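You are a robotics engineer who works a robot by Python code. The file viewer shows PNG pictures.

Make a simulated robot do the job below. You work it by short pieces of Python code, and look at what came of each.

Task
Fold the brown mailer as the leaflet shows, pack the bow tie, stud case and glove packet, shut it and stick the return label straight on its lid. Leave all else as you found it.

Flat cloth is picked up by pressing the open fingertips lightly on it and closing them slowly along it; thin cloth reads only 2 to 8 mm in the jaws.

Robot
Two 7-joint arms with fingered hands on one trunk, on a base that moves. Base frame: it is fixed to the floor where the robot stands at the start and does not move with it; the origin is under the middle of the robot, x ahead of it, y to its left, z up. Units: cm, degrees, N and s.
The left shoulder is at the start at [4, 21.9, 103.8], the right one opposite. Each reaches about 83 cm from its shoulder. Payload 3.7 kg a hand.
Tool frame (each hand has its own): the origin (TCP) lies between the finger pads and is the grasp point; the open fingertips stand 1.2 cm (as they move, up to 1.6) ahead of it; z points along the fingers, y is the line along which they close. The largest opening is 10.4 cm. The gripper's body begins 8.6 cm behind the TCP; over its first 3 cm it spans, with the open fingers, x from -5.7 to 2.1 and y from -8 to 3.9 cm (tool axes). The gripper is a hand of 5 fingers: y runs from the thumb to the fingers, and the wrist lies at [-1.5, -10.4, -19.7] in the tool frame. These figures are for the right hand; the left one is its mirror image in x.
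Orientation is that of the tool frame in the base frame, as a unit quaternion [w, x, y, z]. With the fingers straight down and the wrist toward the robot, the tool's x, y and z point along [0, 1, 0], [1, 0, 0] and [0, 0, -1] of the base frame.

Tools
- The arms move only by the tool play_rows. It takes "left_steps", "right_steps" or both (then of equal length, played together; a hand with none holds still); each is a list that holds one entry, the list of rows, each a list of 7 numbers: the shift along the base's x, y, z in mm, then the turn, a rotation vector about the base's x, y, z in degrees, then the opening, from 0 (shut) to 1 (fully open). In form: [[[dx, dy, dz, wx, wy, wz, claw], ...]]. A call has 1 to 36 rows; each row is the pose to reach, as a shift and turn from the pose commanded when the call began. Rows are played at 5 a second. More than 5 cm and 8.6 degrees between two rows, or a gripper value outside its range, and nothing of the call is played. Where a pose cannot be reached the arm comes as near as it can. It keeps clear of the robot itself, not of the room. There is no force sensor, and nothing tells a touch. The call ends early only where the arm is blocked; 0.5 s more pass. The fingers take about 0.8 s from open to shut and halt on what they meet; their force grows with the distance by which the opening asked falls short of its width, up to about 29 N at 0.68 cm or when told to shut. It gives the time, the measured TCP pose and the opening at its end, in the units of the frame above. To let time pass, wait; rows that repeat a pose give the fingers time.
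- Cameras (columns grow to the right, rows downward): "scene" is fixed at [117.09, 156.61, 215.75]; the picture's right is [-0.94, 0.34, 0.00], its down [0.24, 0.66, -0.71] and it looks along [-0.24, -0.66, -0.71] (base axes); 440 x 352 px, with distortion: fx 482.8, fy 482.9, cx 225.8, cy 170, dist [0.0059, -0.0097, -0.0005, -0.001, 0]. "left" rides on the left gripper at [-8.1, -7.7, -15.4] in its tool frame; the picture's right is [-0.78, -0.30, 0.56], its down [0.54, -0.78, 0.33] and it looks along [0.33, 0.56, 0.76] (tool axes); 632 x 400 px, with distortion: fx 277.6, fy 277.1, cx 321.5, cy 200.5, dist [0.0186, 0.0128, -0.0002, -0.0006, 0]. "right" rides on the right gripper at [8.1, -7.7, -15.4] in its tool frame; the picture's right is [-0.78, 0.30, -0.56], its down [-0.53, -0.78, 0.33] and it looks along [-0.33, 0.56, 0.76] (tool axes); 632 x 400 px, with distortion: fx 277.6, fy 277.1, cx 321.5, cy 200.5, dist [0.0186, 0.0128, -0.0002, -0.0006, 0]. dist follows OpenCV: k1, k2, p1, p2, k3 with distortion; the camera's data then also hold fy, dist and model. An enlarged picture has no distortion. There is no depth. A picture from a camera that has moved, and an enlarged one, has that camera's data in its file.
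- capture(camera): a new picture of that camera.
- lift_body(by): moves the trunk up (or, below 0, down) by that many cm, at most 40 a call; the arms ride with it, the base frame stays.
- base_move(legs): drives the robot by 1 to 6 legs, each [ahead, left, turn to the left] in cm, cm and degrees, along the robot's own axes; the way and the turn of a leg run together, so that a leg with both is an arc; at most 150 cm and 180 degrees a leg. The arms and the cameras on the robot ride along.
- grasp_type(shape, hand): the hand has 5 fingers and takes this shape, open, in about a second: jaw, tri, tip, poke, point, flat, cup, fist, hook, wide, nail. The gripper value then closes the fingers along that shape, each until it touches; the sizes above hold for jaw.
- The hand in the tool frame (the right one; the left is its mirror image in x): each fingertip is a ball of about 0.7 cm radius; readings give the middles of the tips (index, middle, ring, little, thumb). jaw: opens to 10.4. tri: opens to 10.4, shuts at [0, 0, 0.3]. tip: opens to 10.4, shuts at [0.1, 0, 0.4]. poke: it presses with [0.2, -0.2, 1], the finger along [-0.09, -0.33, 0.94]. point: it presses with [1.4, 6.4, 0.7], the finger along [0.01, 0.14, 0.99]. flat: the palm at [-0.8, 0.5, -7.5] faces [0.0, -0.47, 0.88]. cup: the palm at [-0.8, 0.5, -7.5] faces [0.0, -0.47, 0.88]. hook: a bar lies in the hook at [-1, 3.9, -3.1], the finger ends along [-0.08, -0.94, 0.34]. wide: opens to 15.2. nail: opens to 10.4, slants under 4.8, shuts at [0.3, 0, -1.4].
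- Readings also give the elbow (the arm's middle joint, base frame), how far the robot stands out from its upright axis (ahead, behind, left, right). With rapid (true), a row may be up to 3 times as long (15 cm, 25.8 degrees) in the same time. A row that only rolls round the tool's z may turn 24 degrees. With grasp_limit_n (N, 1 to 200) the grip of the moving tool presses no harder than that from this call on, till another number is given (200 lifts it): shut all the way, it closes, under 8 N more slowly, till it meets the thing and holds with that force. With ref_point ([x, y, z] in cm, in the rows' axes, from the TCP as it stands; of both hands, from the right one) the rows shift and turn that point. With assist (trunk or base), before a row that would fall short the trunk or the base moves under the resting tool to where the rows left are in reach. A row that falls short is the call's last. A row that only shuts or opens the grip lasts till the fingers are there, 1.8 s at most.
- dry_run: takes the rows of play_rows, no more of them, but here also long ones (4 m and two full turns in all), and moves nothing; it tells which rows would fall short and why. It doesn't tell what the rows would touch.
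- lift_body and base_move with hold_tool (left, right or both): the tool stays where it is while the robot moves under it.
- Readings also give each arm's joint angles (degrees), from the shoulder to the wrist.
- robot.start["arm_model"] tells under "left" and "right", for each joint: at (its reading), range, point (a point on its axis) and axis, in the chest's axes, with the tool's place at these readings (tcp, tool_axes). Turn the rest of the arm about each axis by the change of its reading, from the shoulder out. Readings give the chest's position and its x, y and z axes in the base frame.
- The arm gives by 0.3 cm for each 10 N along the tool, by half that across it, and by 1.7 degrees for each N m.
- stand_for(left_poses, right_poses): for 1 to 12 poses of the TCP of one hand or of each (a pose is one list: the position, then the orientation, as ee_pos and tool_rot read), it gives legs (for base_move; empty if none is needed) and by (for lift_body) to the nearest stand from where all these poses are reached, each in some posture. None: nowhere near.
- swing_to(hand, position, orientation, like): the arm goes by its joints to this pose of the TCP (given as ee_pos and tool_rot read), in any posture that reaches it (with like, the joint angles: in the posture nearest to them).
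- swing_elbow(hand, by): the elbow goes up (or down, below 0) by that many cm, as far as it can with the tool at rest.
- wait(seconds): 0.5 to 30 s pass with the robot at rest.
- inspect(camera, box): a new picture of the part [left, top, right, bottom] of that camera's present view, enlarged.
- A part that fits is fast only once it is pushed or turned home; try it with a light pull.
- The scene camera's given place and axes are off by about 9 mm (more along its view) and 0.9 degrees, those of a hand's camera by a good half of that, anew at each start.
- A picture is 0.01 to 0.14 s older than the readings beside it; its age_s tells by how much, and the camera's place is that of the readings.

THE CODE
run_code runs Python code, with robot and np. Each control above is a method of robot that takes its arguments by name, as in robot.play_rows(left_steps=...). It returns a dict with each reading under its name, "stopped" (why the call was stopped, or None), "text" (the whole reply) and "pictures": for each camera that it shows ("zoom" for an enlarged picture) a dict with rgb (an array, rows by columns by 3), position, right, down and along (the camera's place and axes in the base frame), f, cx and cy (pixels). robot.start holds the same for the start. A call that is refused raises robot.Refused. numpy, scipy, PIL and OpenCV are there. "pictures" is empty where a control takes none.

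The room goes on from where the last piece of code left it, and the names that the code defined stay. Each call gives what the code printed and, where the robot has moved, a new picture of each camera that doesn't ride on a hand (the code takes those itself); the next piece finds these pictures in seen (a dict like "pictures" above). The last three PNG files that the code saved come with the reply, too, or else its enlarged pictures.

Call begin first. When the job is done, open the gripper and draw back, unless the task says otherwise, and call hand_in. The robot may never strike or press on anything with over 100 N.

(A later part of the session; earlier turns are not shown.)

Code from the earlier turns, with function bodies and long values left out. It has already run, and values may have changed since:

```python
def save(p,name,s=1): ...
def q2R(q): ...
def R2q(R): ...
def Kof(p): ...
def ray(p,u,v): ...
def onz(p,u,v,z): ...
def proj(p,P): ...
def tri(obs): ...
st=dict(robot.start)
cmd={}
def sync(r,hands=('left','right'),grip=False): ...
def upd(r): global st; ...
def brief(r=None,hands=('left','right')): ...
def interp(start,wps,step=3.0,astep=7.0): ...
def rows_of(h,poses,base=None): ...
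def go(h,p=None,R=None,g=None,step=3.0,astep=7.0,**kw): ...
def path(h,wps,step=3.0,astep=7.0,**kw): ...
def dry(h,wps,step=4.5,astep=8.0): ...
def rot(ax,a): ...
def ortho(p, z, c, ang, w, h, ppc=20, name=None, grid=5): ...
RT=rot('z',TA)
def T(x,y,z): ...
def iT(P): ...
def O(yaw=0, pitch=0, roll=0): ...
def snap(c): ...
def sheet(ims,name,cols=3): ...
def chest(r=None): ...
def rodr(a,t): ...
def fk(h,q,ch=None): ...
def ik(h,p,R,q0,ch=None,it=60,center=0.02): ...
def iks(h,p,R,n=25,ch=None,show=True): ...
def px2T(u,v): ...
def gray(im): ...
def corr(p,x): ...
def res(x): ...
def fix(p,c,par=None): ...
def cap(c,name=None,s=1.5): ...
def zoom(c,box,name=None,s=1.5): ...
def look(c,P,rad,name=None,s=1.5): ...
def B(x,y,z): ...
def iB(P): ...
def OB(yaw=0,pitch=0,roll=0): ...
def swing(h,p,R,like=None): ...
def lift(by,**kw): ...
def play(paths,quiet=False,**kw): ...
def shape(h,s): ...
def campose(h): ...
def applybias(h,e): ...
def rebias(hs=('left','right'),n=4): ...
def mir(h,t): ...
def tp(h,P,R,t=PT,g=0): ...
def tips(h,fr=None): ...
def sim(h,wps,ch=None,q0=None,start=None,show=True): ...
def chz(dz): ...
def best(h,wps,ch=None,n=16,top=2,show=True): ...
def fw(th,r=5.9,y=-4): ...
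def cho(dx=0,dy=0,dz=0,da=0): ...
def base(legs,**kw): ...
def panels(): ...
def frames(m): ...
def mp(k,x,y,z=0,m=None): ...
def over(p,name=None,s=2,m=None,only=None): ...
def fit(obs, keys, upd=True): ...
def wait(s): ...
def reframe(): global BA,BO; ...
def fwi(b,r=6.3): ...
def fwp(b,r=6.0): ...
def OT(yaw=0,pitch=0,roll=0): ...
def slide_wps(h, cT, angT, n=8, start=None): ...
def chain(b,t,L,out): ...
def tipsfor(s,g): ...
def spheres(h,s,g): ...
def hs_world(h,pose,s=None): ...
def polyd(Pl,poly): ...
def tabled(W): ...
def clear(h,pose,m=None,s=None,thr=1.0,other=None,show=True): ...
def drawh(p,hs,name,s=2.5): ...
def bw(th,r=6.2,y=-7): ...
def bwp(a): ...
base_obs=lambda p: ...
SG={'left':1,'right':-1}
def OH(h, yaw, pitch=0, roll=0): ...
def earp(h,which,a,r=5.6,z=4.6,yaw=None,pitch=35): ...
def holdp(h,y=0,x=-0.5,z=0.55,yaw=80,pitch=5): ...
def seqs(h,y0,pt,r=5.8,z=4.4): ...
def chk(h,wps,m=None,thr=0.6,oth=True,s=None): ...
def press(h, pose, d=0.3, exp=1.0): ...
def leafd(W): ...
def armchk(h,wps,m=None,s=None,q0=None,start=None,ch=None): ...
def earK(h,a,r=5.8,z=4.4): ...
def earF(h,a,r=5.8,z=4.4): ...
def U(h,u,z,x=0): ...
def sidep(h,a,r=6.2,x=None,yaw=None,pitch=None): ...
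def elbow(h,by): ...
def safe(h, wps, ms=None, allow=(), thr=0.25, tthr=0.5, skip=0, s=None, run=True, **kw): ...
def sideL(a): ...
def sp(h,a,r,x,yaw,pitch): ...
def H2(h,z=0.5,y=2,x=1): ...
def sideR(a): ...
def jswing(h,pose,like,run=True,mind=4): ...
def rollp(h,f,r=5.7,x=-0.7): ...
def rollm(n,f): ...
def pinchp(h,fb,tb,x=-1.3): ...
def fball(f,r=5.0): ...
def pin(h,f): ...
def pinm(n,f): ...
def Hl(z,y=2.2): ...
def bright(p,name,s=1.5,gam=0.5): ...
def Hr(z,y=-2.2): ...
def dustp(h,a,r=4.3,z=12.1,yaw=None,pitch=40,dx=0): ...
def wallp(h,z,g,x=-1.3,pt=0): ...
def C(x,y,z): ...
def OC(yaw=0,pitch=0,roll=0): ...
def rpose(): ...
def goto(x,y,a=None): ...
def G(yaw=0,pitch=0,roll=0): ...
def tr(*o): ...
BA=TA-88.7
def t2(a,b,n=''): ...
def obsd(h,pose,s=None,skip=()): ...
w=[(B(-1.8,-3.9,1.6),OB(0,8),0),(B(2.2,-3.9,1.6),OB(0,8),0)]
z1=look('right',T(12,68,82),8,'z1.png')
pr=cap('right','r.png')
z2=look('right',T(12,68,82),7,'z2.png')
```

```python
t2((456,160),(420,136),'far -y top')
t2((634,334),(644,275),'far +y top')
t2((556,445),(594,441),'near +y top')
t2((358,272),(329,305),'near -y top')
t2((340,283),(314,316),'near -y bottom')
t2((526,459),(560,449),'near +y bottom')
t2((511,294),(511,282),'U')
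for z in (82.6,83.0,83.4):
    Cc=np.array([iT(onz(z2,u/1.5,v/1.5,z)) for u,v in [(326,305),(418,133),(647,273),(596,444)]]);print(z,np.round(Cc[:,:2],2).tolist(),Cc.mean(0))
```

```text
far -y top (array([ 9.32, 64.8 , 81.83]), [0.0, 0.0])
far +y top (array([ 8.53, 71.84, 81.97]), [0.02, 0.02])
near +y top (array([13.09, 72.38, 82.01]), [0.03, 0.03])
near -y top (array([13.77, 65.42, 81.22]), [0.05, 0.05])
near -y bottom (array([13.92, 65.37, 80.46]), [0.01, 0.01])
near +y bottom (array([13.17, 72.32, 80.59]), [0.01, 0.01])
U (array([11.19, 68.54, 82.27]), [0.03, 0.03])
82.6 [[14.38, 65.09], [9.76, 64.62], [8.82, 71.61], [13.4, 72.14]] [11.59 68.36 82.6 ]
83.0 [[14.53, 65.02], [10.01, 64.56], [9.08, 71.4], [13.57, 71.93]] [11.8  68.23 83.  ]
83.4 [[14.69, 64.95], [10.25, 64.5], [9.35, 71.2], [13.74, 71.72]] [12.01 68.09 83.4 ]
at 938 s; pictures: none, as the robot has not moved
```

```python
go('right',T(11.4,68.6,85),G(6.5,1),0.65)
go('right',T(11.4,68.6,81.95),step=1.2)
print(np.round([iT(t) for t in np.array(st['right_fingertips'])@q2R(st['right_tool_rot']).T+np.array(st['right_ee_pos'])],2))
go('right',g=0,grasp_limit_n=12)
print(st['right_fingertips'])
go('right',T(11.5,68.9,85),step=1)
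z2=look('right',T(11.5,68.9,84),7,'z2.png')
```

```text
right [64.35, 74.5, 84.98] err [-0.12  0.18 -0.02] rot [-0.1  0.2 -0.1] gap 7.1 j [55.3, 45.4, -53.6, 89.4, 47.2, -65.5, 31.2] elb [94.6, 100.3, 100.76]
right [64.43, 74.17, 82.26] err [-0.04 -0.15  0.31] rot [-0.1  0.2 -0.1] gap 6.56 j [52.6, 44.5, -54.3, 87.7, 44.9, -62.1, 31.6] elb [95.05, 100.13, 99.5]
[[ 7.5  67.15 81.89]
 [ 7.13 68.93 82.  ]
 [11.83 71.06 87.72]
 [11.86 72.14 88.44]
 [15.56 68.92 81.88]]
right [64.38, 74.2, 82.28] err [-0.09 -0.12  0.33] rot [-0.2  0.  -0.1] gap 4.18 j [52.7, 44.5, -54.3, 87.6, 45.0, -62.1, 31.5] elb [95.05, 100.13, 99.5]
[[0.93, 2.75, 0.36], [-0.82, 2.85, 0.38], [-2.54, -0.68, -5.96], [-3.6, -0.69, -6.61], [-0.02, -3.1, 0.26]]
right [64.43, 74.57, 84.88] err [-0.06 -0.07 -0.12] rot [-0.2  0.3 -0.3] gap 4.12 j [54.8, 45.6, -53.0, 89.4, 47.2, -65.4, 30.7] elb [94.47, 100.32, 100.62]
at 943 s; pictures: scene, z2.png
```

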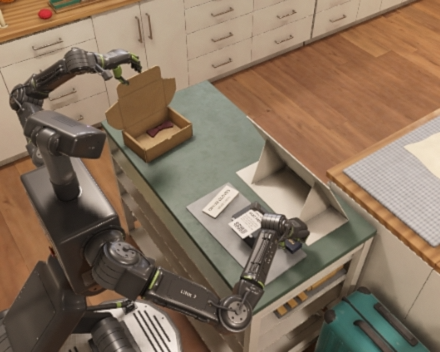

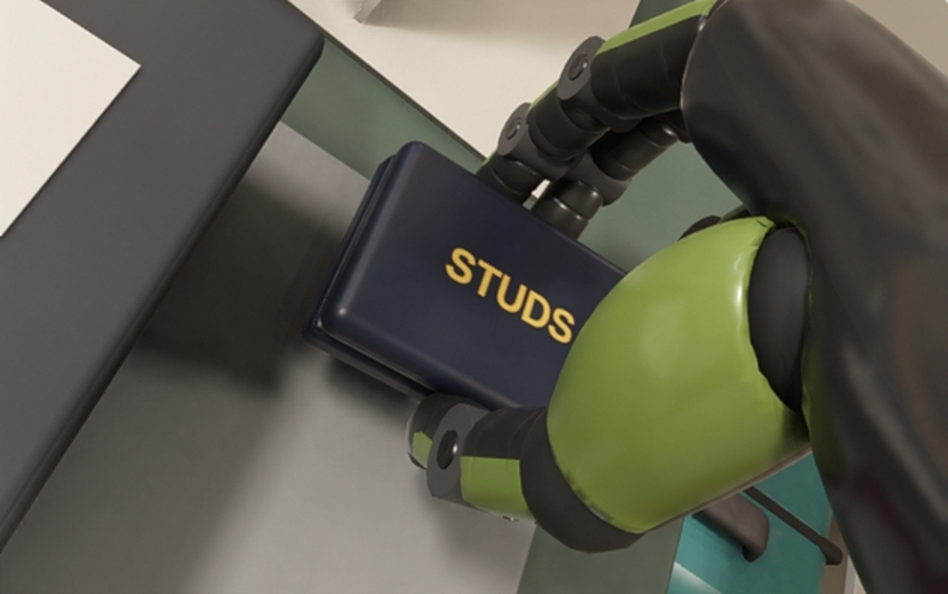

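```python
path('right',[(T(14,70,96),G(6.5,1),0),(T(24,66,98),G(100,1),0)],step=2,astep=6)
goto(71,-6,181)
rebias(n=2)
pr=cap('right');over(pr,'o1.png',1.5)
for x in (0.5,1,1.5): print(x,clear('right',(B(x,6.0,2.0),OB(0,3),0.52),thr=1.5,show=False)[:5])
```

```text
right [77.17, 74.7, 97.91] err [-0.15 -0.15 -0.09] rot [-0.2 -0.2 -0.1] gap 4.2 j [66.9, 46.3, -44.2, 84.2, 106.4, -100.0, -60.9] elb [92.85, 100.16, 105.58]
None [139.73, 17.38, -165.5] T: [ 70.92  -5.25 113.28] [55.9, 36.3, 60.4, 51.4]
(array([70.92, -5.25]), np.float64(-179.39262421540184))
bias left [-0.13  0.03  0.1  -0.1   0.06  0.01]
bias right [ 0.05 -0.03  0.03  0.    0.    0.  ]
0.5 [(0.5, 'base', 'thumbTIP'), (0.6, 'K', 'mid1'), (0.7, 'base', 'idxTIP'), (0.8, 'base', 'midTIP'), (0.8, 'table', 'thumbTIP')]
1 [(0.1, 'K', 'mid1'), (0.5, 'base', 'thumbTIP'), (0.7, 'base', 'idxTIP'), (0.7, 'lid', 'mid1'), (0.8, 'K', 'idx1')]
1.5 [(-0.4, 'K', 'mid1'), (0.3, 'K', 'idx1'), (0.4, 'lid', 'mid1'), (0.5, 'base', 'thumbTIP'), (0.7, 'base', 'idxTIP')]
at 953 s; pictures: scene, o1.png
```

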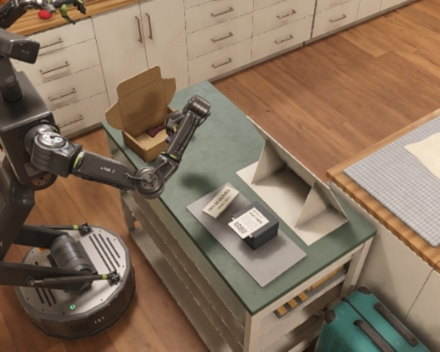

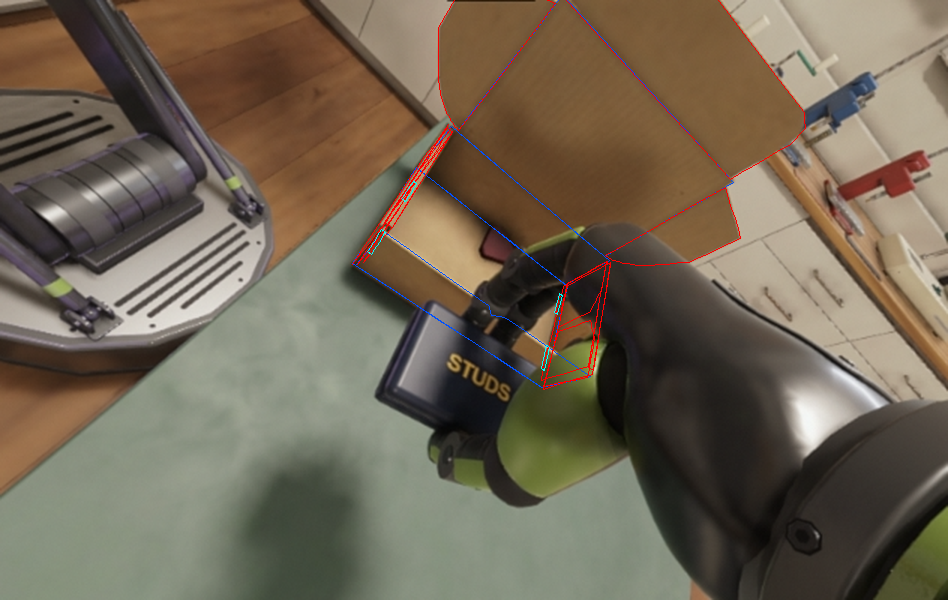

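```python
st['right_shape']
w=[(B(-1,5.9,14),OB(0,2),0.42),(B(0,5.9,4),OB(0,2),0.42),(B(0.2,5.9,2.6),OB(0,2),0.42)]
safe('right',w,run=False)
path('right',[(a,b,0) for a,b,c in w],step=2)
rebias('right',2)
go('right',B(0.2,5.9,1.95),step=1)
go('right',g=0.54)
go('right',B(-0.2,5.9,5.5),step=1.5)
go('right',B(-3.5,5.9,7),OB(0,8),step=1.5)
go('right',g=0)
pr=cap('right');over(pr,'o1.png',1.5)
a=ortho(pr,82.3,B(0,0,0)[:2],BA,26,18,30,'a.png',grid=2)
```

```text
right [97.58, 8.66, 82.62] err [-0.   -0.03  0.02] rot [ 0.  -0.1 -0.1] gap 4.08 j [52.5, 27.7, -57.4, 93.2, 85.6, -75.4, -47.3] elb [104.41, 44.14, 96.61]
bias right [-0.13  0.1  -0.01  0.02 -0.05 -0.14]
right [97.61, 8.82, 82.05] err [0.03 0.13 0.1 ] rot [-0.1 -0.1  0.1] gap 4.08 j [51.9, 27.7, -57.5, 93.1, 85.3, -74.9, -47.6] elb [104.63, 44.5, 96.21]
right [97.69, 8.7, 81.95] err [0.11 0.01 0.  ] rot [-0.1 -0.1  0.2] gap 5.64 j [51.9, 27.7, -57.6, 93.2, 85.2, -74.9, -47.5] elb [104.63, 44.5, 96.21]
right [97.63, 8.99, 85.55] err [ 0.2  -0.07  0.05] rot [ 0.  -0.1  0.1] gap 5.65 j [54.8, 28.3, -55.9, 95.5, 87.2, -78.0, -44.3] elb [104.03, 44.62, 97.48]
right [96.17, 12.07, 86.98] err [ 0.06 -0.02 -0.02] rot [0. 0. 0.] gap 5.57 j [53.1, 34.2, -51.6, 95.4, 95.4, -77.2, -51.3] elb [104.95, 47.6, 97.89]
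right [96.17, 12.06, 86.96] err [ 0.06 -0.03 -0.04] rot [0.  0.1 0. ] gap 0.0 j [53.1, 34.2, -51.6, 95.4, 95.4, -77.2, -51.2] elb [104.95, 47.6, 97.89]
at 965 s; pictures: scene, o1.png, a.png
```

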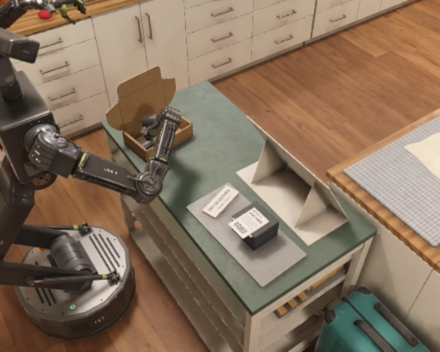

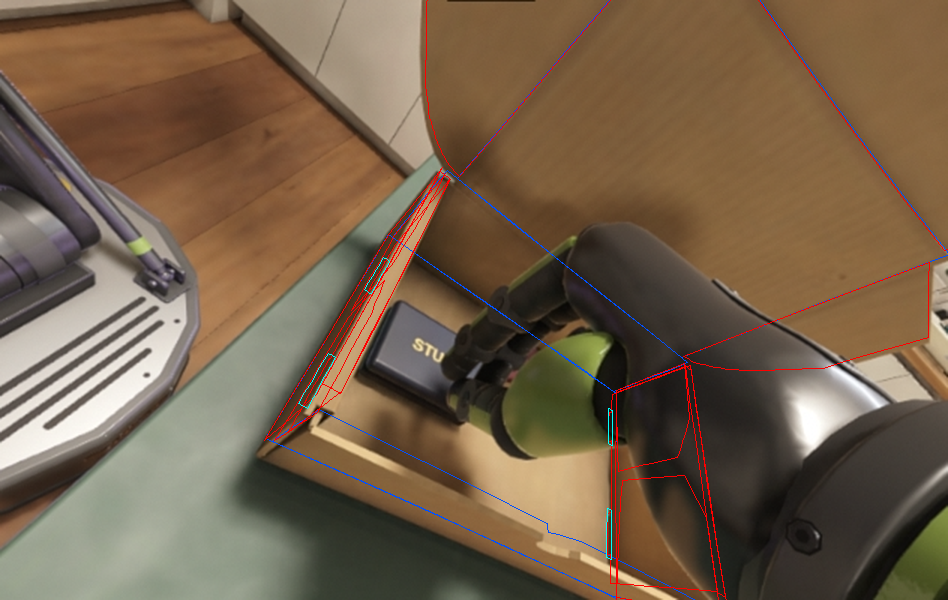

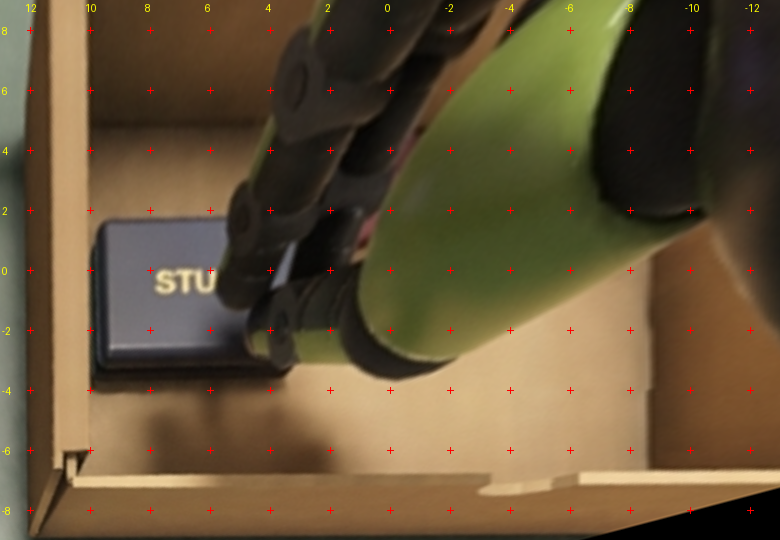

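```python
for pt in (8,0,-10,-20,-30):
    print(pt,[c for c in clear('right',(B(-4.8,6.1,1.7),OB(0,pt),0),thr=1.5,show=False) if c[1] not in('base','table')][:4])
for yw in (-45,-70,-90):
    print('yaw',yw,[c for c in clear('right',(B(-4.6,6.1,1.7),OB(yw,0),0),thr=1.5,show=False) if c[1] not in('base','table')][:4])
for pt in (0,-10):
    print('end',pt,[c for c in clear('right',(B(1,6.1,1.7),OB(0,pt),0),thr=1.5,show=False) if c[1] not in('base','table')][:4])
print(st['right_fingertips'])
```

```text
8 [(-1.0, 'F', 'thumb0'), (0.8, 'F', 'litTIP'), (1.0, 'F', 'ringTIP'), (1.2, 'F', 'lit2')]
0 [(-0.8, 'F', 'thumb1'), (1.4, 'F', 'thumbTIP')]
-10 [(0.1, 'F', 'thumb1'), (1.4, 'F', 'thumbTIP')]
-20 [(0.9, 'F', 'thumb2'), (1.4, 'F', 'thumbTIP')]
-30 [(1.3, 'F', 'thumb2'), (1.4, 'F', 'thumbTIP')]
yaw -45 [(-0.2, 'F', 'lit2'), (-0.2, 'F', 'litTIP'), (0.4, 'F', 'ringTIP'), (0.5, 'F', 'ring2')]
yaw -70 [(-0.9, 'F', 'lit2'), (-0.3, 'F', 'litTIP'), (0.1, 'F', 'ring2'), (0.1, 'F', 'ringTIP')]
yaw -90 [(-0.8, 'F', 'lit2'), (-0.4, 'F', 'ring0'), (-0.3, 'F', 'litTIP'), (0.2, 'F', 'ringTIP')]
end 0 []
end -10 [(1.2, 'lid', 'idx0'), (1.2, 'lid', 'mid0'), (1.3, 'K', 'mid0'), (1.3, 'lid', 'ring0')]
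[[0.91, 0.27, 0.34], [-0.89, 0.34, 0.21], [-2.52, -0.73, -5.57], [-3.7, -0.82, -6.24], [0.01, -0.68, 0.29]]
at 965 s; pictures: none, as the robot has not moved
```

```python
w=[(B(-4.8,6.1,6),OB(0,-16),0),(B(-5.05,6.1,1.7),OB(0,-16),0),(B(-3,6.1,1.65),OB(0,-8),0),(B(-1,6.0,1.6),OB(0,4),0),(B(1.0,5.9,1.6),OB(0,8),0)]
safe('right',w,allow=('idxTIP','midTIP','thumbTIP'),thr=0.1,tthr=0.3,step=1,astep=4)
go('right',B(-0.5,5.5,3),step=1.5)
go('right',B(-4,0,14),OB(0,8),step=2.5)
pr=cap('right');over(pr,'o1.png',1.5)
a=ortho(pr,82.0,B(0,0,0)[:2],BA,26,18,30,'a.png',grid=2)
```

```text
right [98.06, 7.89, 81.78] err [ 0.16 -0.07  0.18] rot [0.  0.1 0.1] gap 0.0 j [49.2, 28.2, -55.7, 92.2, 88.9, -71.6, -51.9] elb [105.64, 44.96, 95.24]
right [97.02, 9.08, 82.96] err [ 0.08 -0.09 -0.04] rot [-0.   0.2  0.3] gap 0.0 j [50.1, 29.7, -54.4, 92.4, 90.7, -73.3, -52.7] elb [105.4, 45.74, 95.85]
right [90.52, 10.18, 94.11] err [ 0.02 -0.02  0.11] rot [0.  0.  0.3] gap 0.0 j [65.6, 26.9, -50.3, 80.2, 99.2, -85.4, -53.1] elb [101.55, 43.07, 102.58]
at 972 s; pictures: scene, o1.png, a.png
```

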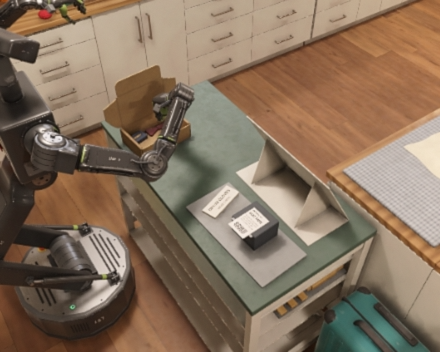

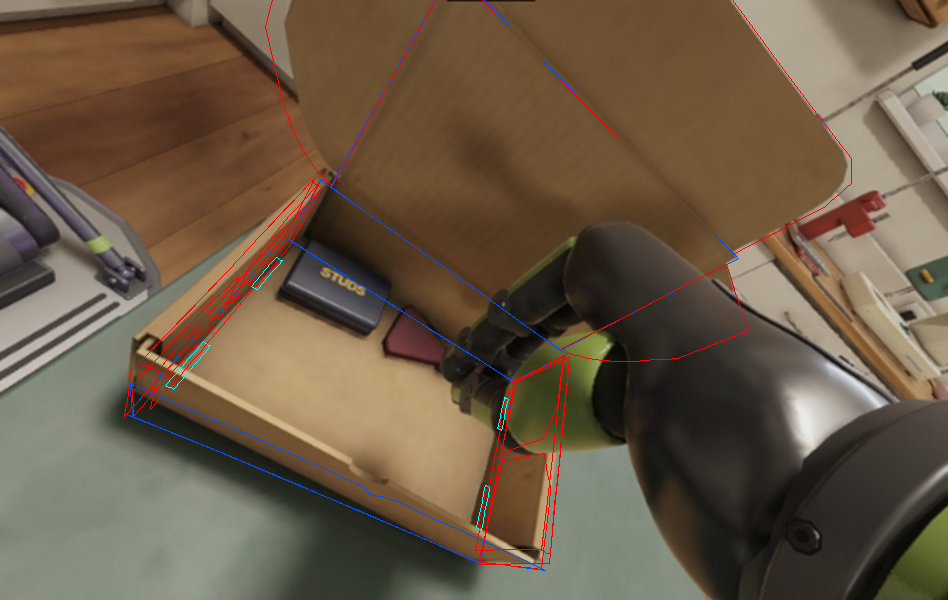

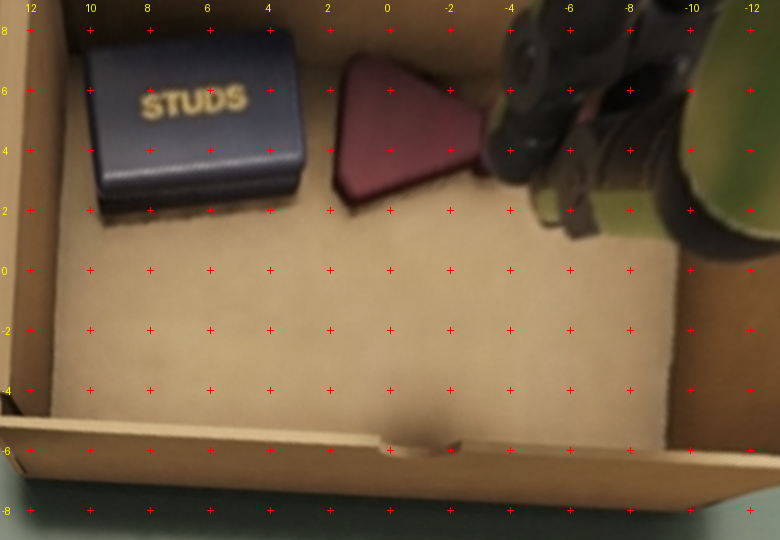

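```python
fit([(pr,1.5,136,349,'F',-14.7,11.55),(pr,1.5,133,388,'base',-7.7,11.85),(pr,1.5,541,560,'F',-14.7,-11.55),(pr,1.5,480,563,'base',-7.7,-11.85),(pr,1.5,329,173,'K',14.6,11.55),(pr,1.5,729,256,'tuck',29.3,-10.35),(pr,1.5,847,165,'tuck',35.3,-9.8)],['x','y','yaw','lid','F'])
reframe()
over(pr,'o1.png',1.5)
a=ortho(pr,82.3,B(0,0,0)[:2],BA,26,18,30,'a.png',grid=2)
```

```text
{'x': 0.71, 'y': 0.26, 'yaw': -2.58, 'lid': -2.12, 'F': 86.06} res [ 3.  2. -2.  3. -3.  1. -7. -3.  1. -2.  3. -9. -3.  9.]
B at T [22.18 -4.52 80.  ] ang -83.11824666747371
at 972 s; pictures: o1.png, a.png
```

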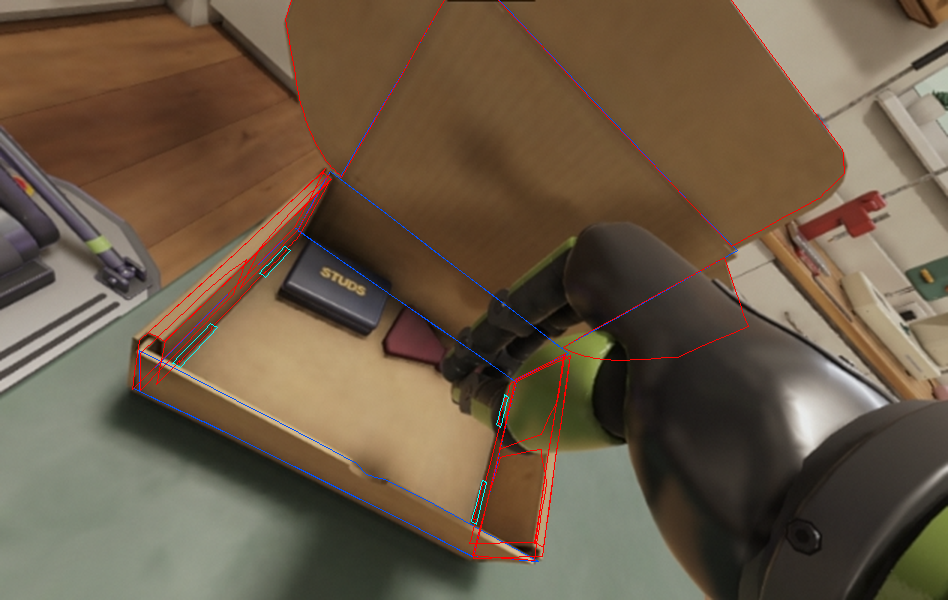

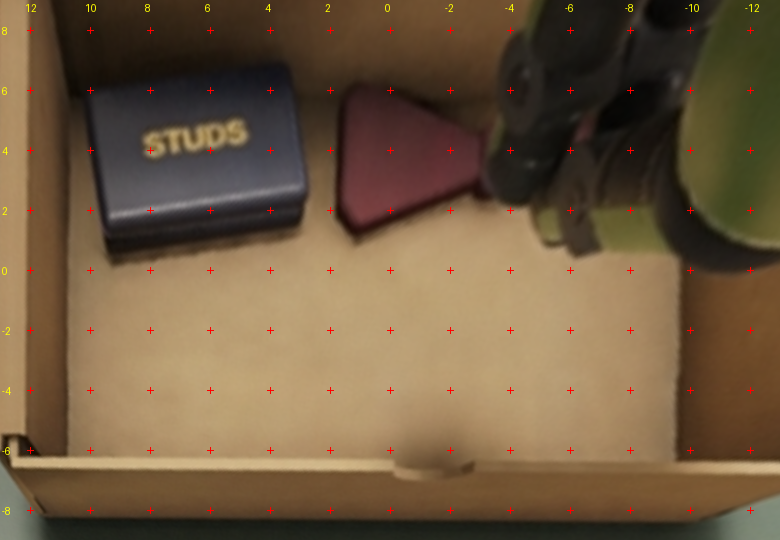

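```python
for x in (-2.2,-2.6,-3.0):
  for pt in (0,-6,-12):
    print(x,pt,[c for c in clear('right',(B(x,0,1.5),OB(0,pt),0.61),thr=1.2,show=False) if c[1] not in('base','table')][:4])
go('right',T(26,18,100),G(60))
go('right',T(27,22,100),G(60))
goto(71,14,181)
rebias(n=2)
print(iT(cmd['right'][0]))
z1=look('right',T(19.5,39.4,81),10,'z1.png')
```

```text
-2.2 0 [(0.1, 'F', 'thumb2'), (0.8, 'F', 'thumbTIP')]
-2.2 -6 [(0.4, 'F', 'thumb2'), (0.8, 'F', 'thumbTIP')]
-2.2 -12 [(0.7, 'F', 'thumb2'), (0.8, 'F', 'thumbTIP')]
-2.6 0 [(-0.3, 'F', 'thumb2'), (0.4, 'F', 'thumbTIP')]
-2.6 -6 [(-0.0, 'F', 'thumb2'), (0.4, 'F', 'thumbTIP')]
-2.6 -12 [(0.3, 'F', 'thumb2'), (0.4, 'F', 'thumbTIP')]
-3.0 0 [(-0.7, 'F', 'thumb2'), (-0.0, 'F', 'thumbTIP')]
-3.0 -6 [(-0.4, 'F', 'thumb2'), (-0.0, 'F', 'thumbTIP')]
-3.0 -12 [(-0.1, 'F', 'thumb2'), (0.0, 'F', 'thumbTIP')]
right [91.31, 28.95, 100.23] err [0.44 0.19 0.23] rot [0.  0.  0.4] gap 0.0 j [61.9, 61.4, -40.7, 108.7, 96.2, -81.5, -17.5] elb [109.15, 59.72, 107.18]
right [90.88, 32.91, 100.16] err [0.   0.03 0.16] rot [-0.  -0.   0.3] gap 0.0 j [58.8, 67.2, -38.0, 107.5, 100.5, -81.1, -23.6] elb [111.71, 62.13, 107.8]
None [135.78, 35.77, -165.3] T: [ 71.02  13.86 113.21] [50.1, 36.3, 60.2, 58.2]
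(array([71.02, 13.86]), np.float64(-179.23281605205133))
bias left [-0.07  0.    0.11  0.12 -0.07  0.04]
bias right [ 0.28 -0.16 -0.07  0.11 -0.02 -0.  ]
[ 27.21  40.87 100.08]
at 979 s; pictures: scene, z1.png
```

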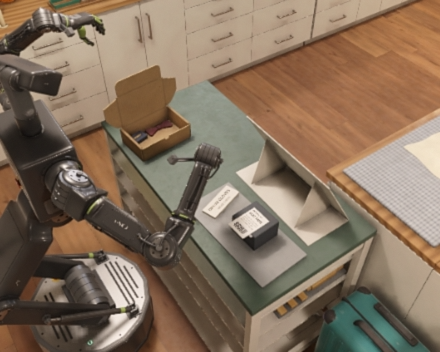

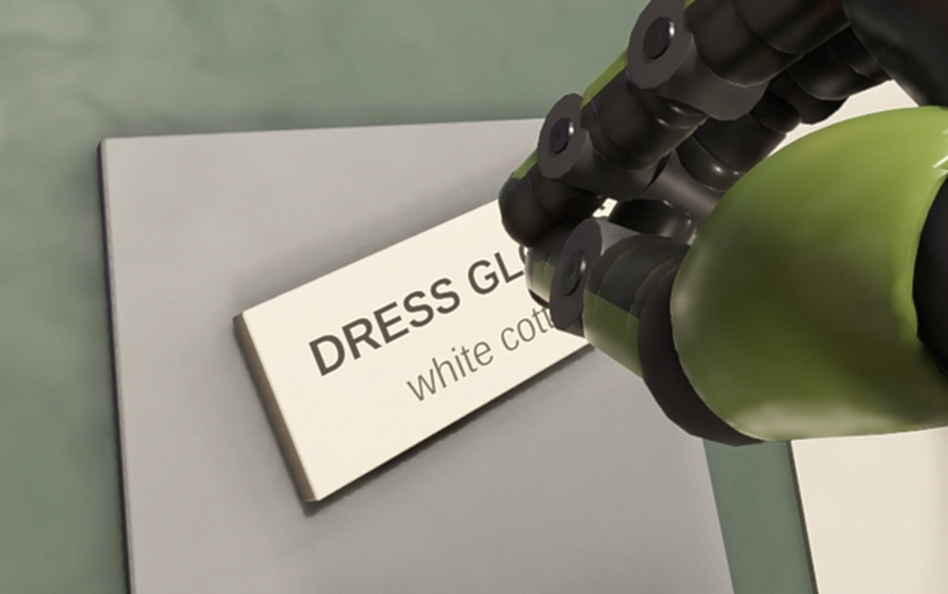

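```python
print([iT(onz(z1,u/1.5,v/1.5,81.55)) for u,v in [(243,313),(317,499)]])
print(obsd('right',(T(19.5,39.4,81.8),G(110.7,0),0.8)))
dry('right',[(T(19.5,39.4,92),G(110.7),0.8),(T(19.5,39.4,81.8),G(110.7),0.8)])
go('right',T(19.5,39.4,92),G(110.7),0.8)
go('right',T(19.5,39.4,85.5))
rebias('right',2)
z2=look('right',T(20,39.4,81),9,'z2.png')
print(st['right_fingertips'])
```

```text
[array([27.38, 39.49, 81.55]), array([25.34, 44.86, 81.55])]
{'disp': (6.6, 'flange'), 'label': (7.4, 'flange'), 'stud': (19.6, 'wrist'), 'gloves': (0.9, 'idxTIP'), 'leaf': (9.9, 'wrist'), 'mat': (-0.0, 'idxTIP')}
every row is in reach
right fingertips at the last pose, as now bent (base frame): [[80.2, 48.3, 81.4], [78.5, 47.3, 81.5], [77.0, 46.9, 88.4], [75.9, 46.4, 88.8], [79.1, 48.2, 81.6]]
right [79.39, 48.05, 91.99] err [ 0.    0.1  -0.01] rot [-0.1 -0.1 -0. ] gap 8.5 j [67.6, 39.3, -47.5, 63.7, 100.0, -106.0, -85.1] elb [98.05, 68.09, 105.17]
right [79.17, 47.94, 85.41] err [-0.22 -0.01 -0.09] rot [ 0.   0.3 -0. ] gap 8.5 j [61.8, 38.2, -48.3, 61.1, 96.7, -100.8, -91.0] elb [98.6, 67.68, 102.44]
bias right [-0.09  0.07 -0.12  0.04  0.25 -0.01]
[[0.9, 4.89, 0.36], [-0.82, 4.88, 0.42], [-2.51, -0.68, -5.48], [-3.69, -0.8, -6.16], [-0.05, -4.99, 0.32]]
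at 984 s; pictures: scene, z2.png
```

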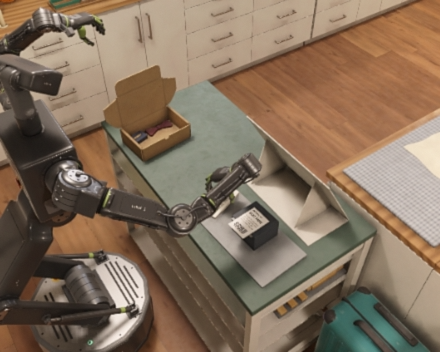

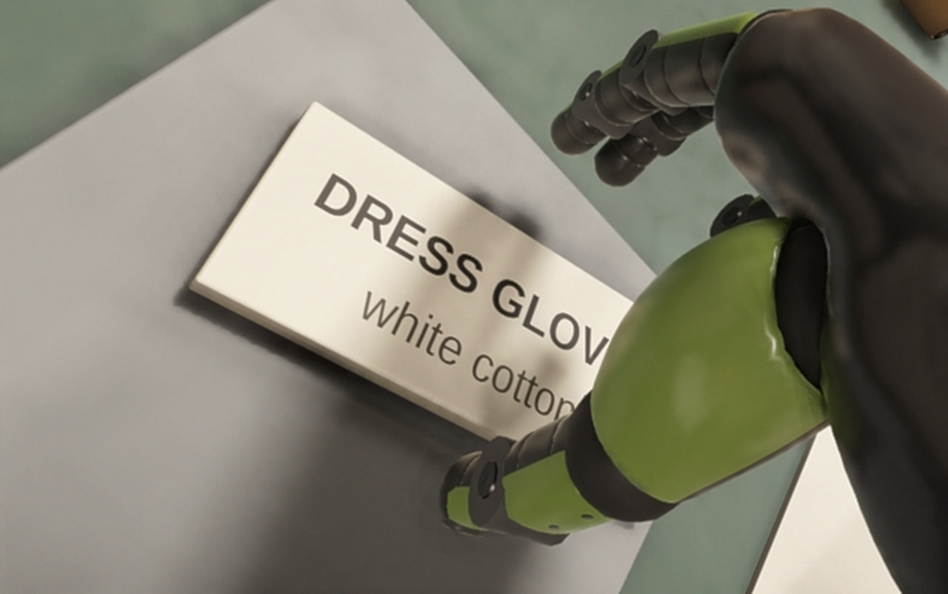

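```python
a=t2((243,313),(315,102),'c1');b=t2((317,499),(194,281),'c2')
print([iT(onz(z2,u/1.5,v/1.5,81.55)) for u,v in [(315,102),(194,281),(630,300),(480,425)]])
go('right',T(19.3,39.45,83),g=0.7,step=1.5)
go('right',T(19.3,39.45,81.7),step=0.8)
print(np.round([iT(t) for t in np.array(st['right_fingertips'])@q2R(st['right_tool_rot']).T+np.array(st['right_ee_pos'])],2))
```

```text
c1 (array([27.37, 39.47, 81.56]), [0.02, 0.02])
c2 (array([25.34, 44.89, 81.46]), [0.04, 0.04])
[array([27.36, 39.46, 81.55]), array([25.35, 44.94, 81.55]), array([16.15, 35.23, 81.55]), array([17.49, 41.96, 81.55])]
right [79.23, 47.97, 83.0] err [0.05 0.02 0.  ] rot [-0.  0.  0.] gap 7.24 j [60.6, 37.7, -50.4, 59.2, 96.8, -98.1, -93.6] elb [99.01, 67.24, 101.59]
right [79.16, 47.94, 81.96] err [-0.02 -0.01  0.26] rot [-0.1 -0.   0. ] gap 7.24 j [59.6, 37.4, -50.5, 58.4, 96.4, -97.2, -94.8] elb [99.46, 67.45, 101.33]
[[21.65 35.68 81.47]
 [20.04 35.17 81.56]
 [16.78 39.29 87.41]
 [15.6  38.94 88.17]
 [17.66 43.62 81.69]]
at 986 s; pictures: scene
```

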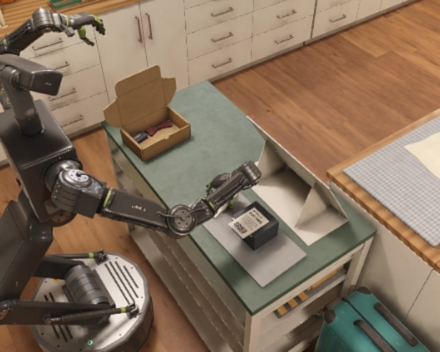

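```python
def tipsT(h): return np.round([iT(t) for t in np.array(st[h+'_fingertips'])@q2R(st[h+'_tool_rot']).T+np.array(st[h+'_ee_pos'])],2)
go('right',T(19.3,39.45,81.4),G(110.7,0.5),step=0.8)
print(tipsT('right')[[0,1,4]])
go('right',g=0,grasp_limit_n=12)
print(tipsT('right')[[0,1,4]])
go('right',T(19.3,39.45,84.5),step=0.8)
z2=look('right',T(20,39.4,84),9,'z2.png')
```

```text
right [79.26, 47.8, 81.98] err [ 0.08 -0.15  0.58] rot [-0.1  0.  -0. ] gap 7.23 j [59.7, 36.9, -50.4, 57.2, 96.6, -97.5, -95.4] elb [99.04, 67.19, 100.99]
[[21.71 35.52 81.54]
 [20.11 35.01 81.62]
 [17.73 43.45 81.65]]
right [79.22, 47.77, 81.97] err [ 0.04 -0.18  0.57] rot [-0.   0.1 -0. ] gap 6.38 j [59.8, 36.8, -50.4, 57.2, 96.5, -97.4, -95.4] elb [99.04, 67.19, 100.99]
[[21.44 36.04 81.61]
 [19.79 35.4  81.73]
 [17.71 43.24 81.68]]
right [79.11, 47.79, 84.57] err [-0.07 -0.16  0.07] rot [ 0.3 -0.   0.1] gap 5.06 j [61.6, 37.5, -49.5, 59.2, 97.1, -99.8, -92.5] elb [98.97, 67.1, 102.09]
at 989 s; pictures: scene, z2.png
```

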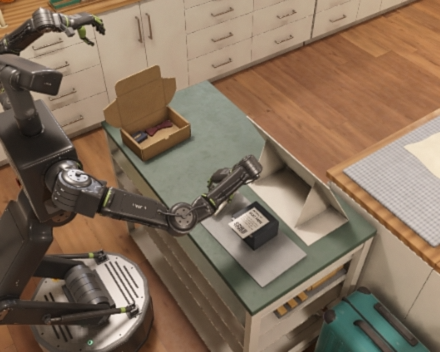

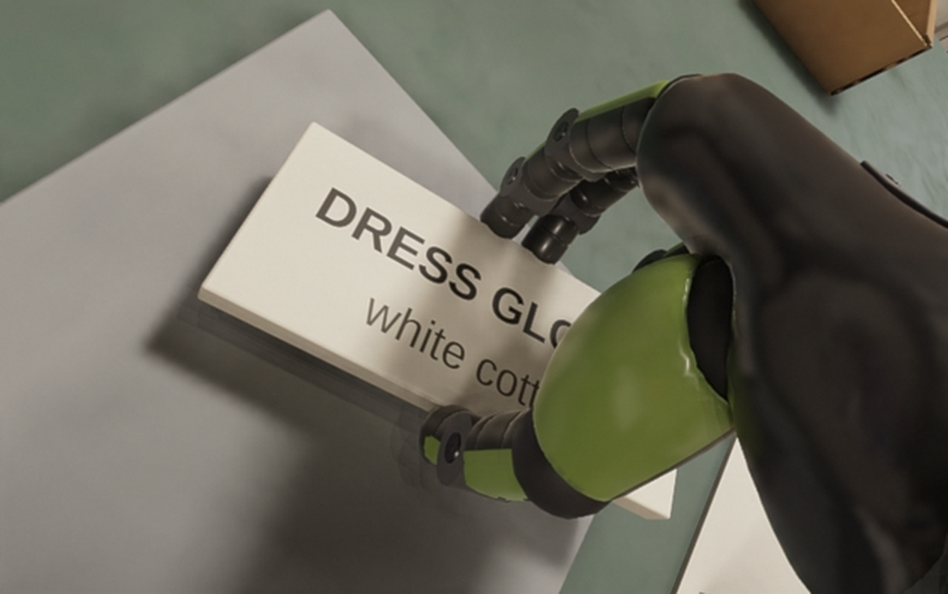

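```python
for z in (81.55,82.5,83.2,84.1):
    P=[iT(onz(z2,u/1.5,v/1.5,z)) for u,v in [(314,122),(202,287),(668,508)]];print(z,np.round(P,2)[:,:2].tolist(),np.linalg.norm(P[0]-P[1]),np.linalg.norm(P[2]-P[1]))
print(st['right_fingertips'],tipsT('right')[[0,1,4]])
zs=look('scene',T(20,39.4,83),14,'zs.png')
z3=look('right',T(19.3,39.45,84),5,'z3.png')
```

```text
81.55 [[27.45, 38.2], [25.24, 44.23], [8.53, 37.15]] 6.4197683037866 18.149342360241288
82.5 [[27.27, 38.78], [25.17, 44.5], [9.31, 37.77]] 6.094062802748133 17.22853955751803
83.2 [[27.13, 39.2], [25.12, 44.69], [9.88, 38.24]] 5.854069275667192 16.550053281827196
84.1 [[26.96, 39.74], [25.05, 44.95], [10.62, 38.83]] 5.545506169420233 15.67771378451043
[[0.83, 3.16, 0.44], [-0.93, 3.15, 0.29], [-2.53, -0.71, -6.41], [-3.53, -0.69, -6.87], [0.06, -3.62, 0.31]] [[21.09 36.65 84.15]
 [19.44 36.04 84.29]
 [17.96 42.72 84.24]]
at 989 s; pictures: zs.png, z3.png
```

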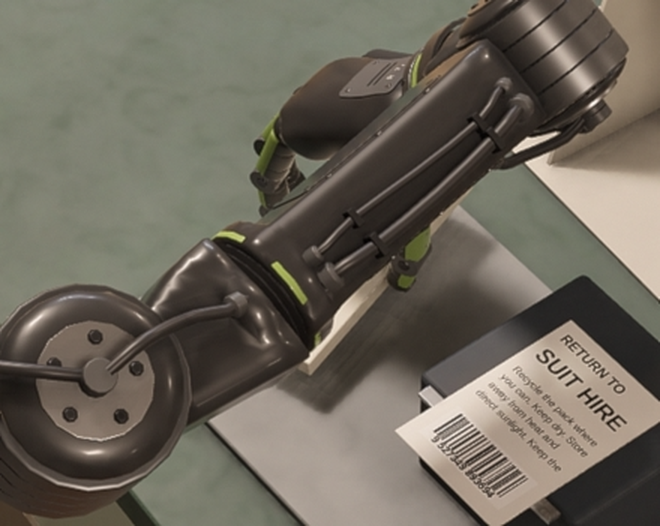

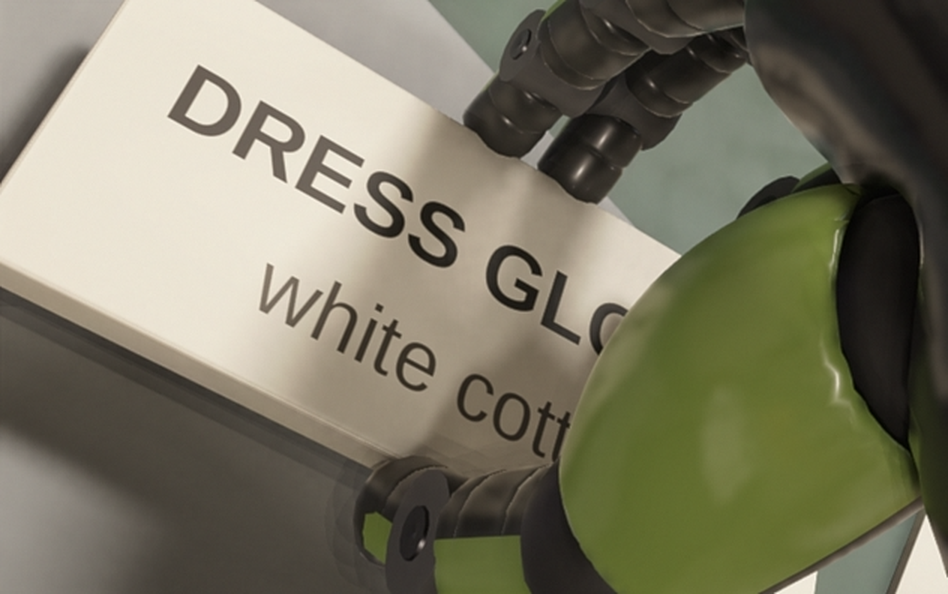

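```python
w=[(T(21,28,85),G(100,0),0.5),(T(21.5,15,85),OB(0,0),0.5),(B(-17,0,10.5),OB(0,0),0.5),(B(-2.3,0,10.5),OB(0,-3),0.5),(B(-2.3,0,1.6),OB(0,-5),0.5)]
sim('right',w)
safe('right',w[:-1],run=False)
path('right',[(a,b,0) for a,b,c in w[:3]],step=1.5,astep=3)
pr=cap('right');over(pr,'o1.png',1.5)
```

```text
[ 63.  37. -61.  78. 100. -81. -66.] e 0.0 m 34 elb [ 43.  53. 102.] wr [ 18.  38. 105.]
[ 66.  23. -67.  78.  93. -72. -50.] e 0.0 m 43 elb [ 39.  46. 102.] wr [ 19.  25. 105.]
[ 73.  18. -67.  74.  96. -76. -47.] e 0.0 m 39 elb [ 37.  44. 105.] wr [ 17.  23. 110.]
[ 78.  -5. -73.  56.  92. -71. -40.] e 0.0 m 18 elb [ 36.  31. 107.] wr [ 19.   7. 111.]
[ 71.  -8. -77.  50.  87. -66. -46.] e 0.0 m 15 elb [ 37.  29. 103.] wr [ 19.   6. 102.]
right [86.25, 21.73, 90.65] err [-0.31 -0.13  0.15] rot [ 0.  -0.2 -0.1] gap 5.07 j [66.8, 15.2, -55.1, 73.3, 86.7, -83.2, -47.1] elb [96.66, 54.97, 102.25]
at 994 s; pictures: scene, o1.png
```

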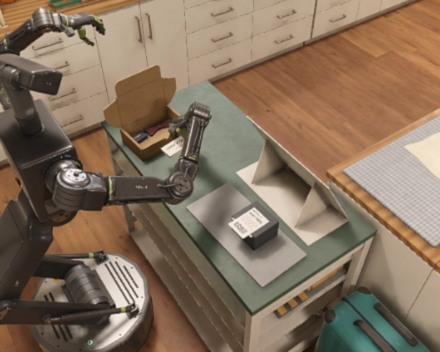

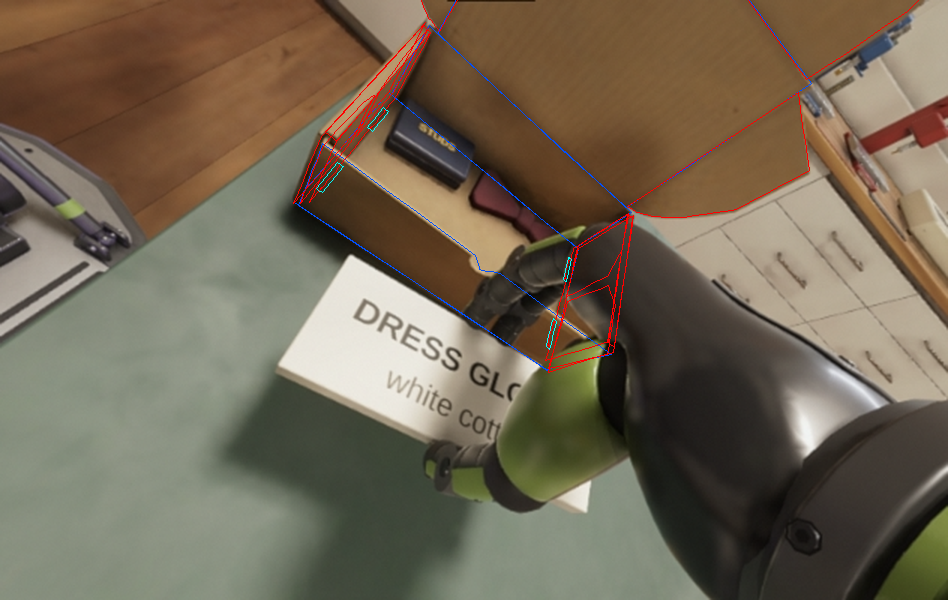

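```python
w=[(B(-2.1,-1.2,10.5),OB(0,-2),0.5),(B(-2.1,-1.2,3),OB(0,-4),0.5)]
safe('right',w,run=False)
path('right',[(a,b,0) for a,b,c in w],step=1.5,astep=3)
rebias('right',2)
pr=cap('right');over(pr,'o1.png',1.5)
```

```text
right [90.59, 7.34, 82.97] err [-0.16 -0.17 -0.03] rot [ 0.1  0.1 -0. ] gap 5.07 j [76.0, -8.1, -84.1, 45.6, 99.1, -62.6, -49.4] elb [98.51, 41.93, 106.11]
bias right [-0.15 -0.19 -0.05  0.07  0.04 -0.07]
at 999 s; pictures: scene, o1.png
```

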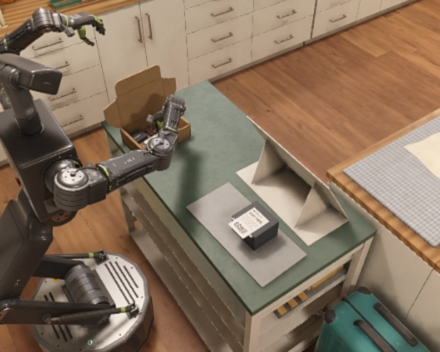

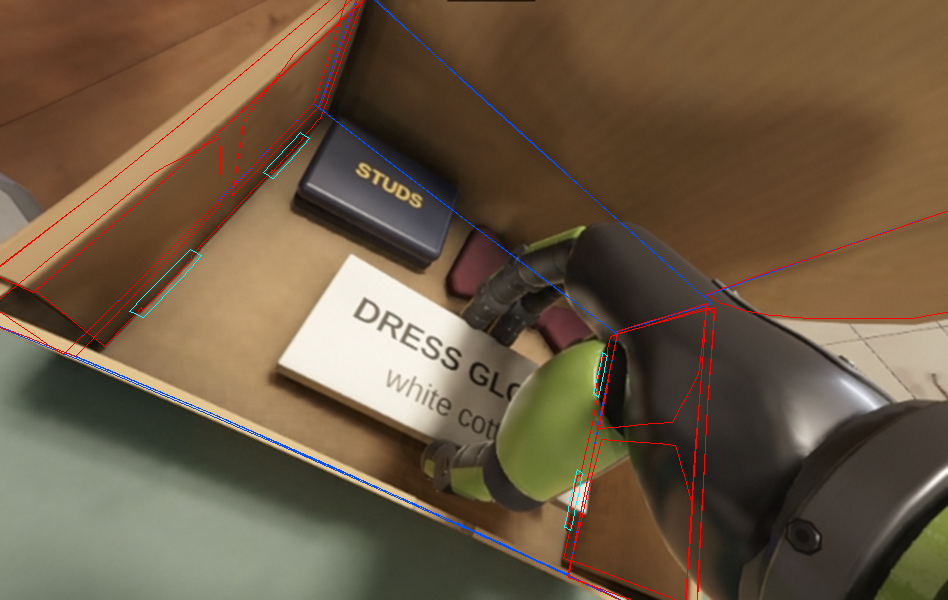

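```python
go('right',B(-2.1,-1.2,1.75),OB(0,-3),step=0.8)
go('right',g=0.61)
go('right',B(-1.6,-1.2,4),step=1)
go('right',B(-2,-1.2,11),step=2)
go('right',B(-4,-3,15),OB(0,5),0.9,step=2,grasp_limit_n=200)
pr=cap('right');over(pr,'o1.png',1.5)
a=ortho(pr,81.2,B(0,0,0)[:2],BA,26,18,30,'a.png',grid=2)
```

```text
right [90.8, 7.56, 81.89] err [0.05 0.05 0.14] rot [ 0.2 -0.3 -0.1] gap 5.07 j [74.4, -7.0, -83.7, 47.0, 98.7, -61.4, -49.8] elb [98.32, 42.36, 105.27]
right [90.77, 7.55, 81.87] err [0.02 0.04 0.12] rot [ 0.2 -0.3 -0.1] gap 6.59 j [74.4, -7.0, -83.7, 46.8, 98.7, -61.4, -49.9] elb [98.32, 42.36, 105.27]
right [91.21, 7.33, 84.11] err [0.28 0.29 0.11] rot [ 0.2 -0.2 -0. ] gap 6.59 j [78.0, -6.5, -85.3, 49.4, 101.4, -62.0, -47.1] elb [98.08, 42.65, 106.64]
right [90.85, 7.52, 91.1] err [0.07 0.1  0.1 ] rot [ 0.2 -0.2 -0.1] gap 6.59 j [84.0, -4.9, -81.3, 53.3, 102.1, -67.6, -42.4] elb [97.35, 43.49, 110.12]
right [88.61, 8.81, 94.98] err [ 0.22  0.17 -0.02] rot [-0.  -0.  -0.1] gap 9.64 j [86.0, 0.7, -80.0, 54.3, 111.2, -65.5, -48.5] elb [96.17, 45.98, 111.17]
at 1005 s; pictures: scene, o1.png, a.png
```

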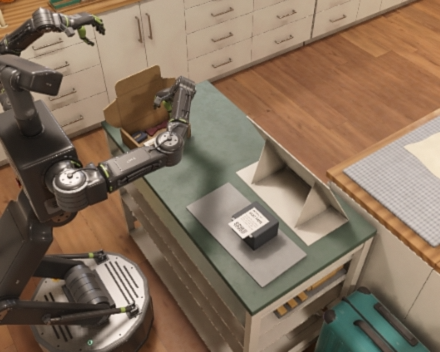

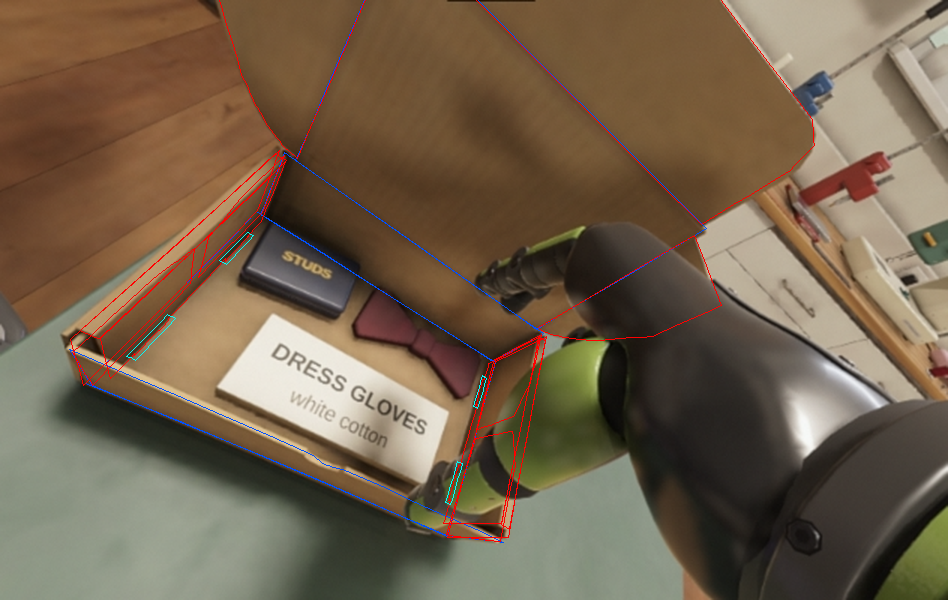

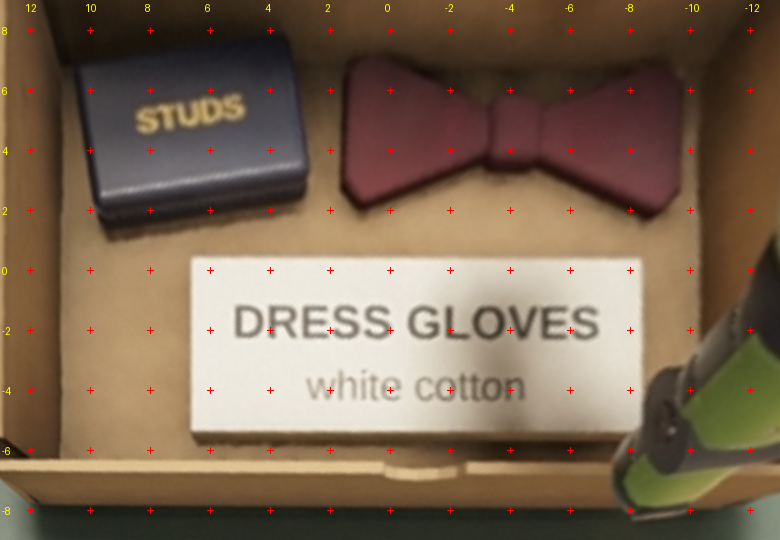

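```python
print(SG)
def chat(x,y,dz=0,da=0):
    p,h=rpose();c,R=chest();d=RT@np.array([x-p[0],y-p[1],0]);b=T(p[0],p[1],0);Rz=rot('z',da)
    return b+d+Rz@(c-b)+np.array([0,0,dz]),Rz@R
def dp(h,s,a,r=4.3,z=12.1,yaw=0,pitch=30,roll=0,dx=0):
    t=np.radians(a);P=B(7.7+dx-r*np.sin(t),s*(10.75+r*np.cos(t)),z);return tp(h,P,OB(yaw,pitch,roll))
# far flap with left hand: yaw_B 180 = pointing to the front; 90 = pointing to +y_B
for ry in (-20,-5,10,25):
  for pitch in (20,35):
    w=[dp('left',-1,a,yaw=np.interp(a,[-25,115],[165,125]),pitch=pitch) for a in (-25,10,45,80,115)]
    print(ry,pitch,end=' ');best('left',w,ch=chat(71,ry),n=10,top=1)
```

```text
{'left': 1, 'right': -1}
-20 20   none
-20 35   none
-5 20   none
-5 35   none
10 20   none
10 35   none
25 20   none
25 35   none
at 1005 s; pictures: none, as the robot has not moved
```

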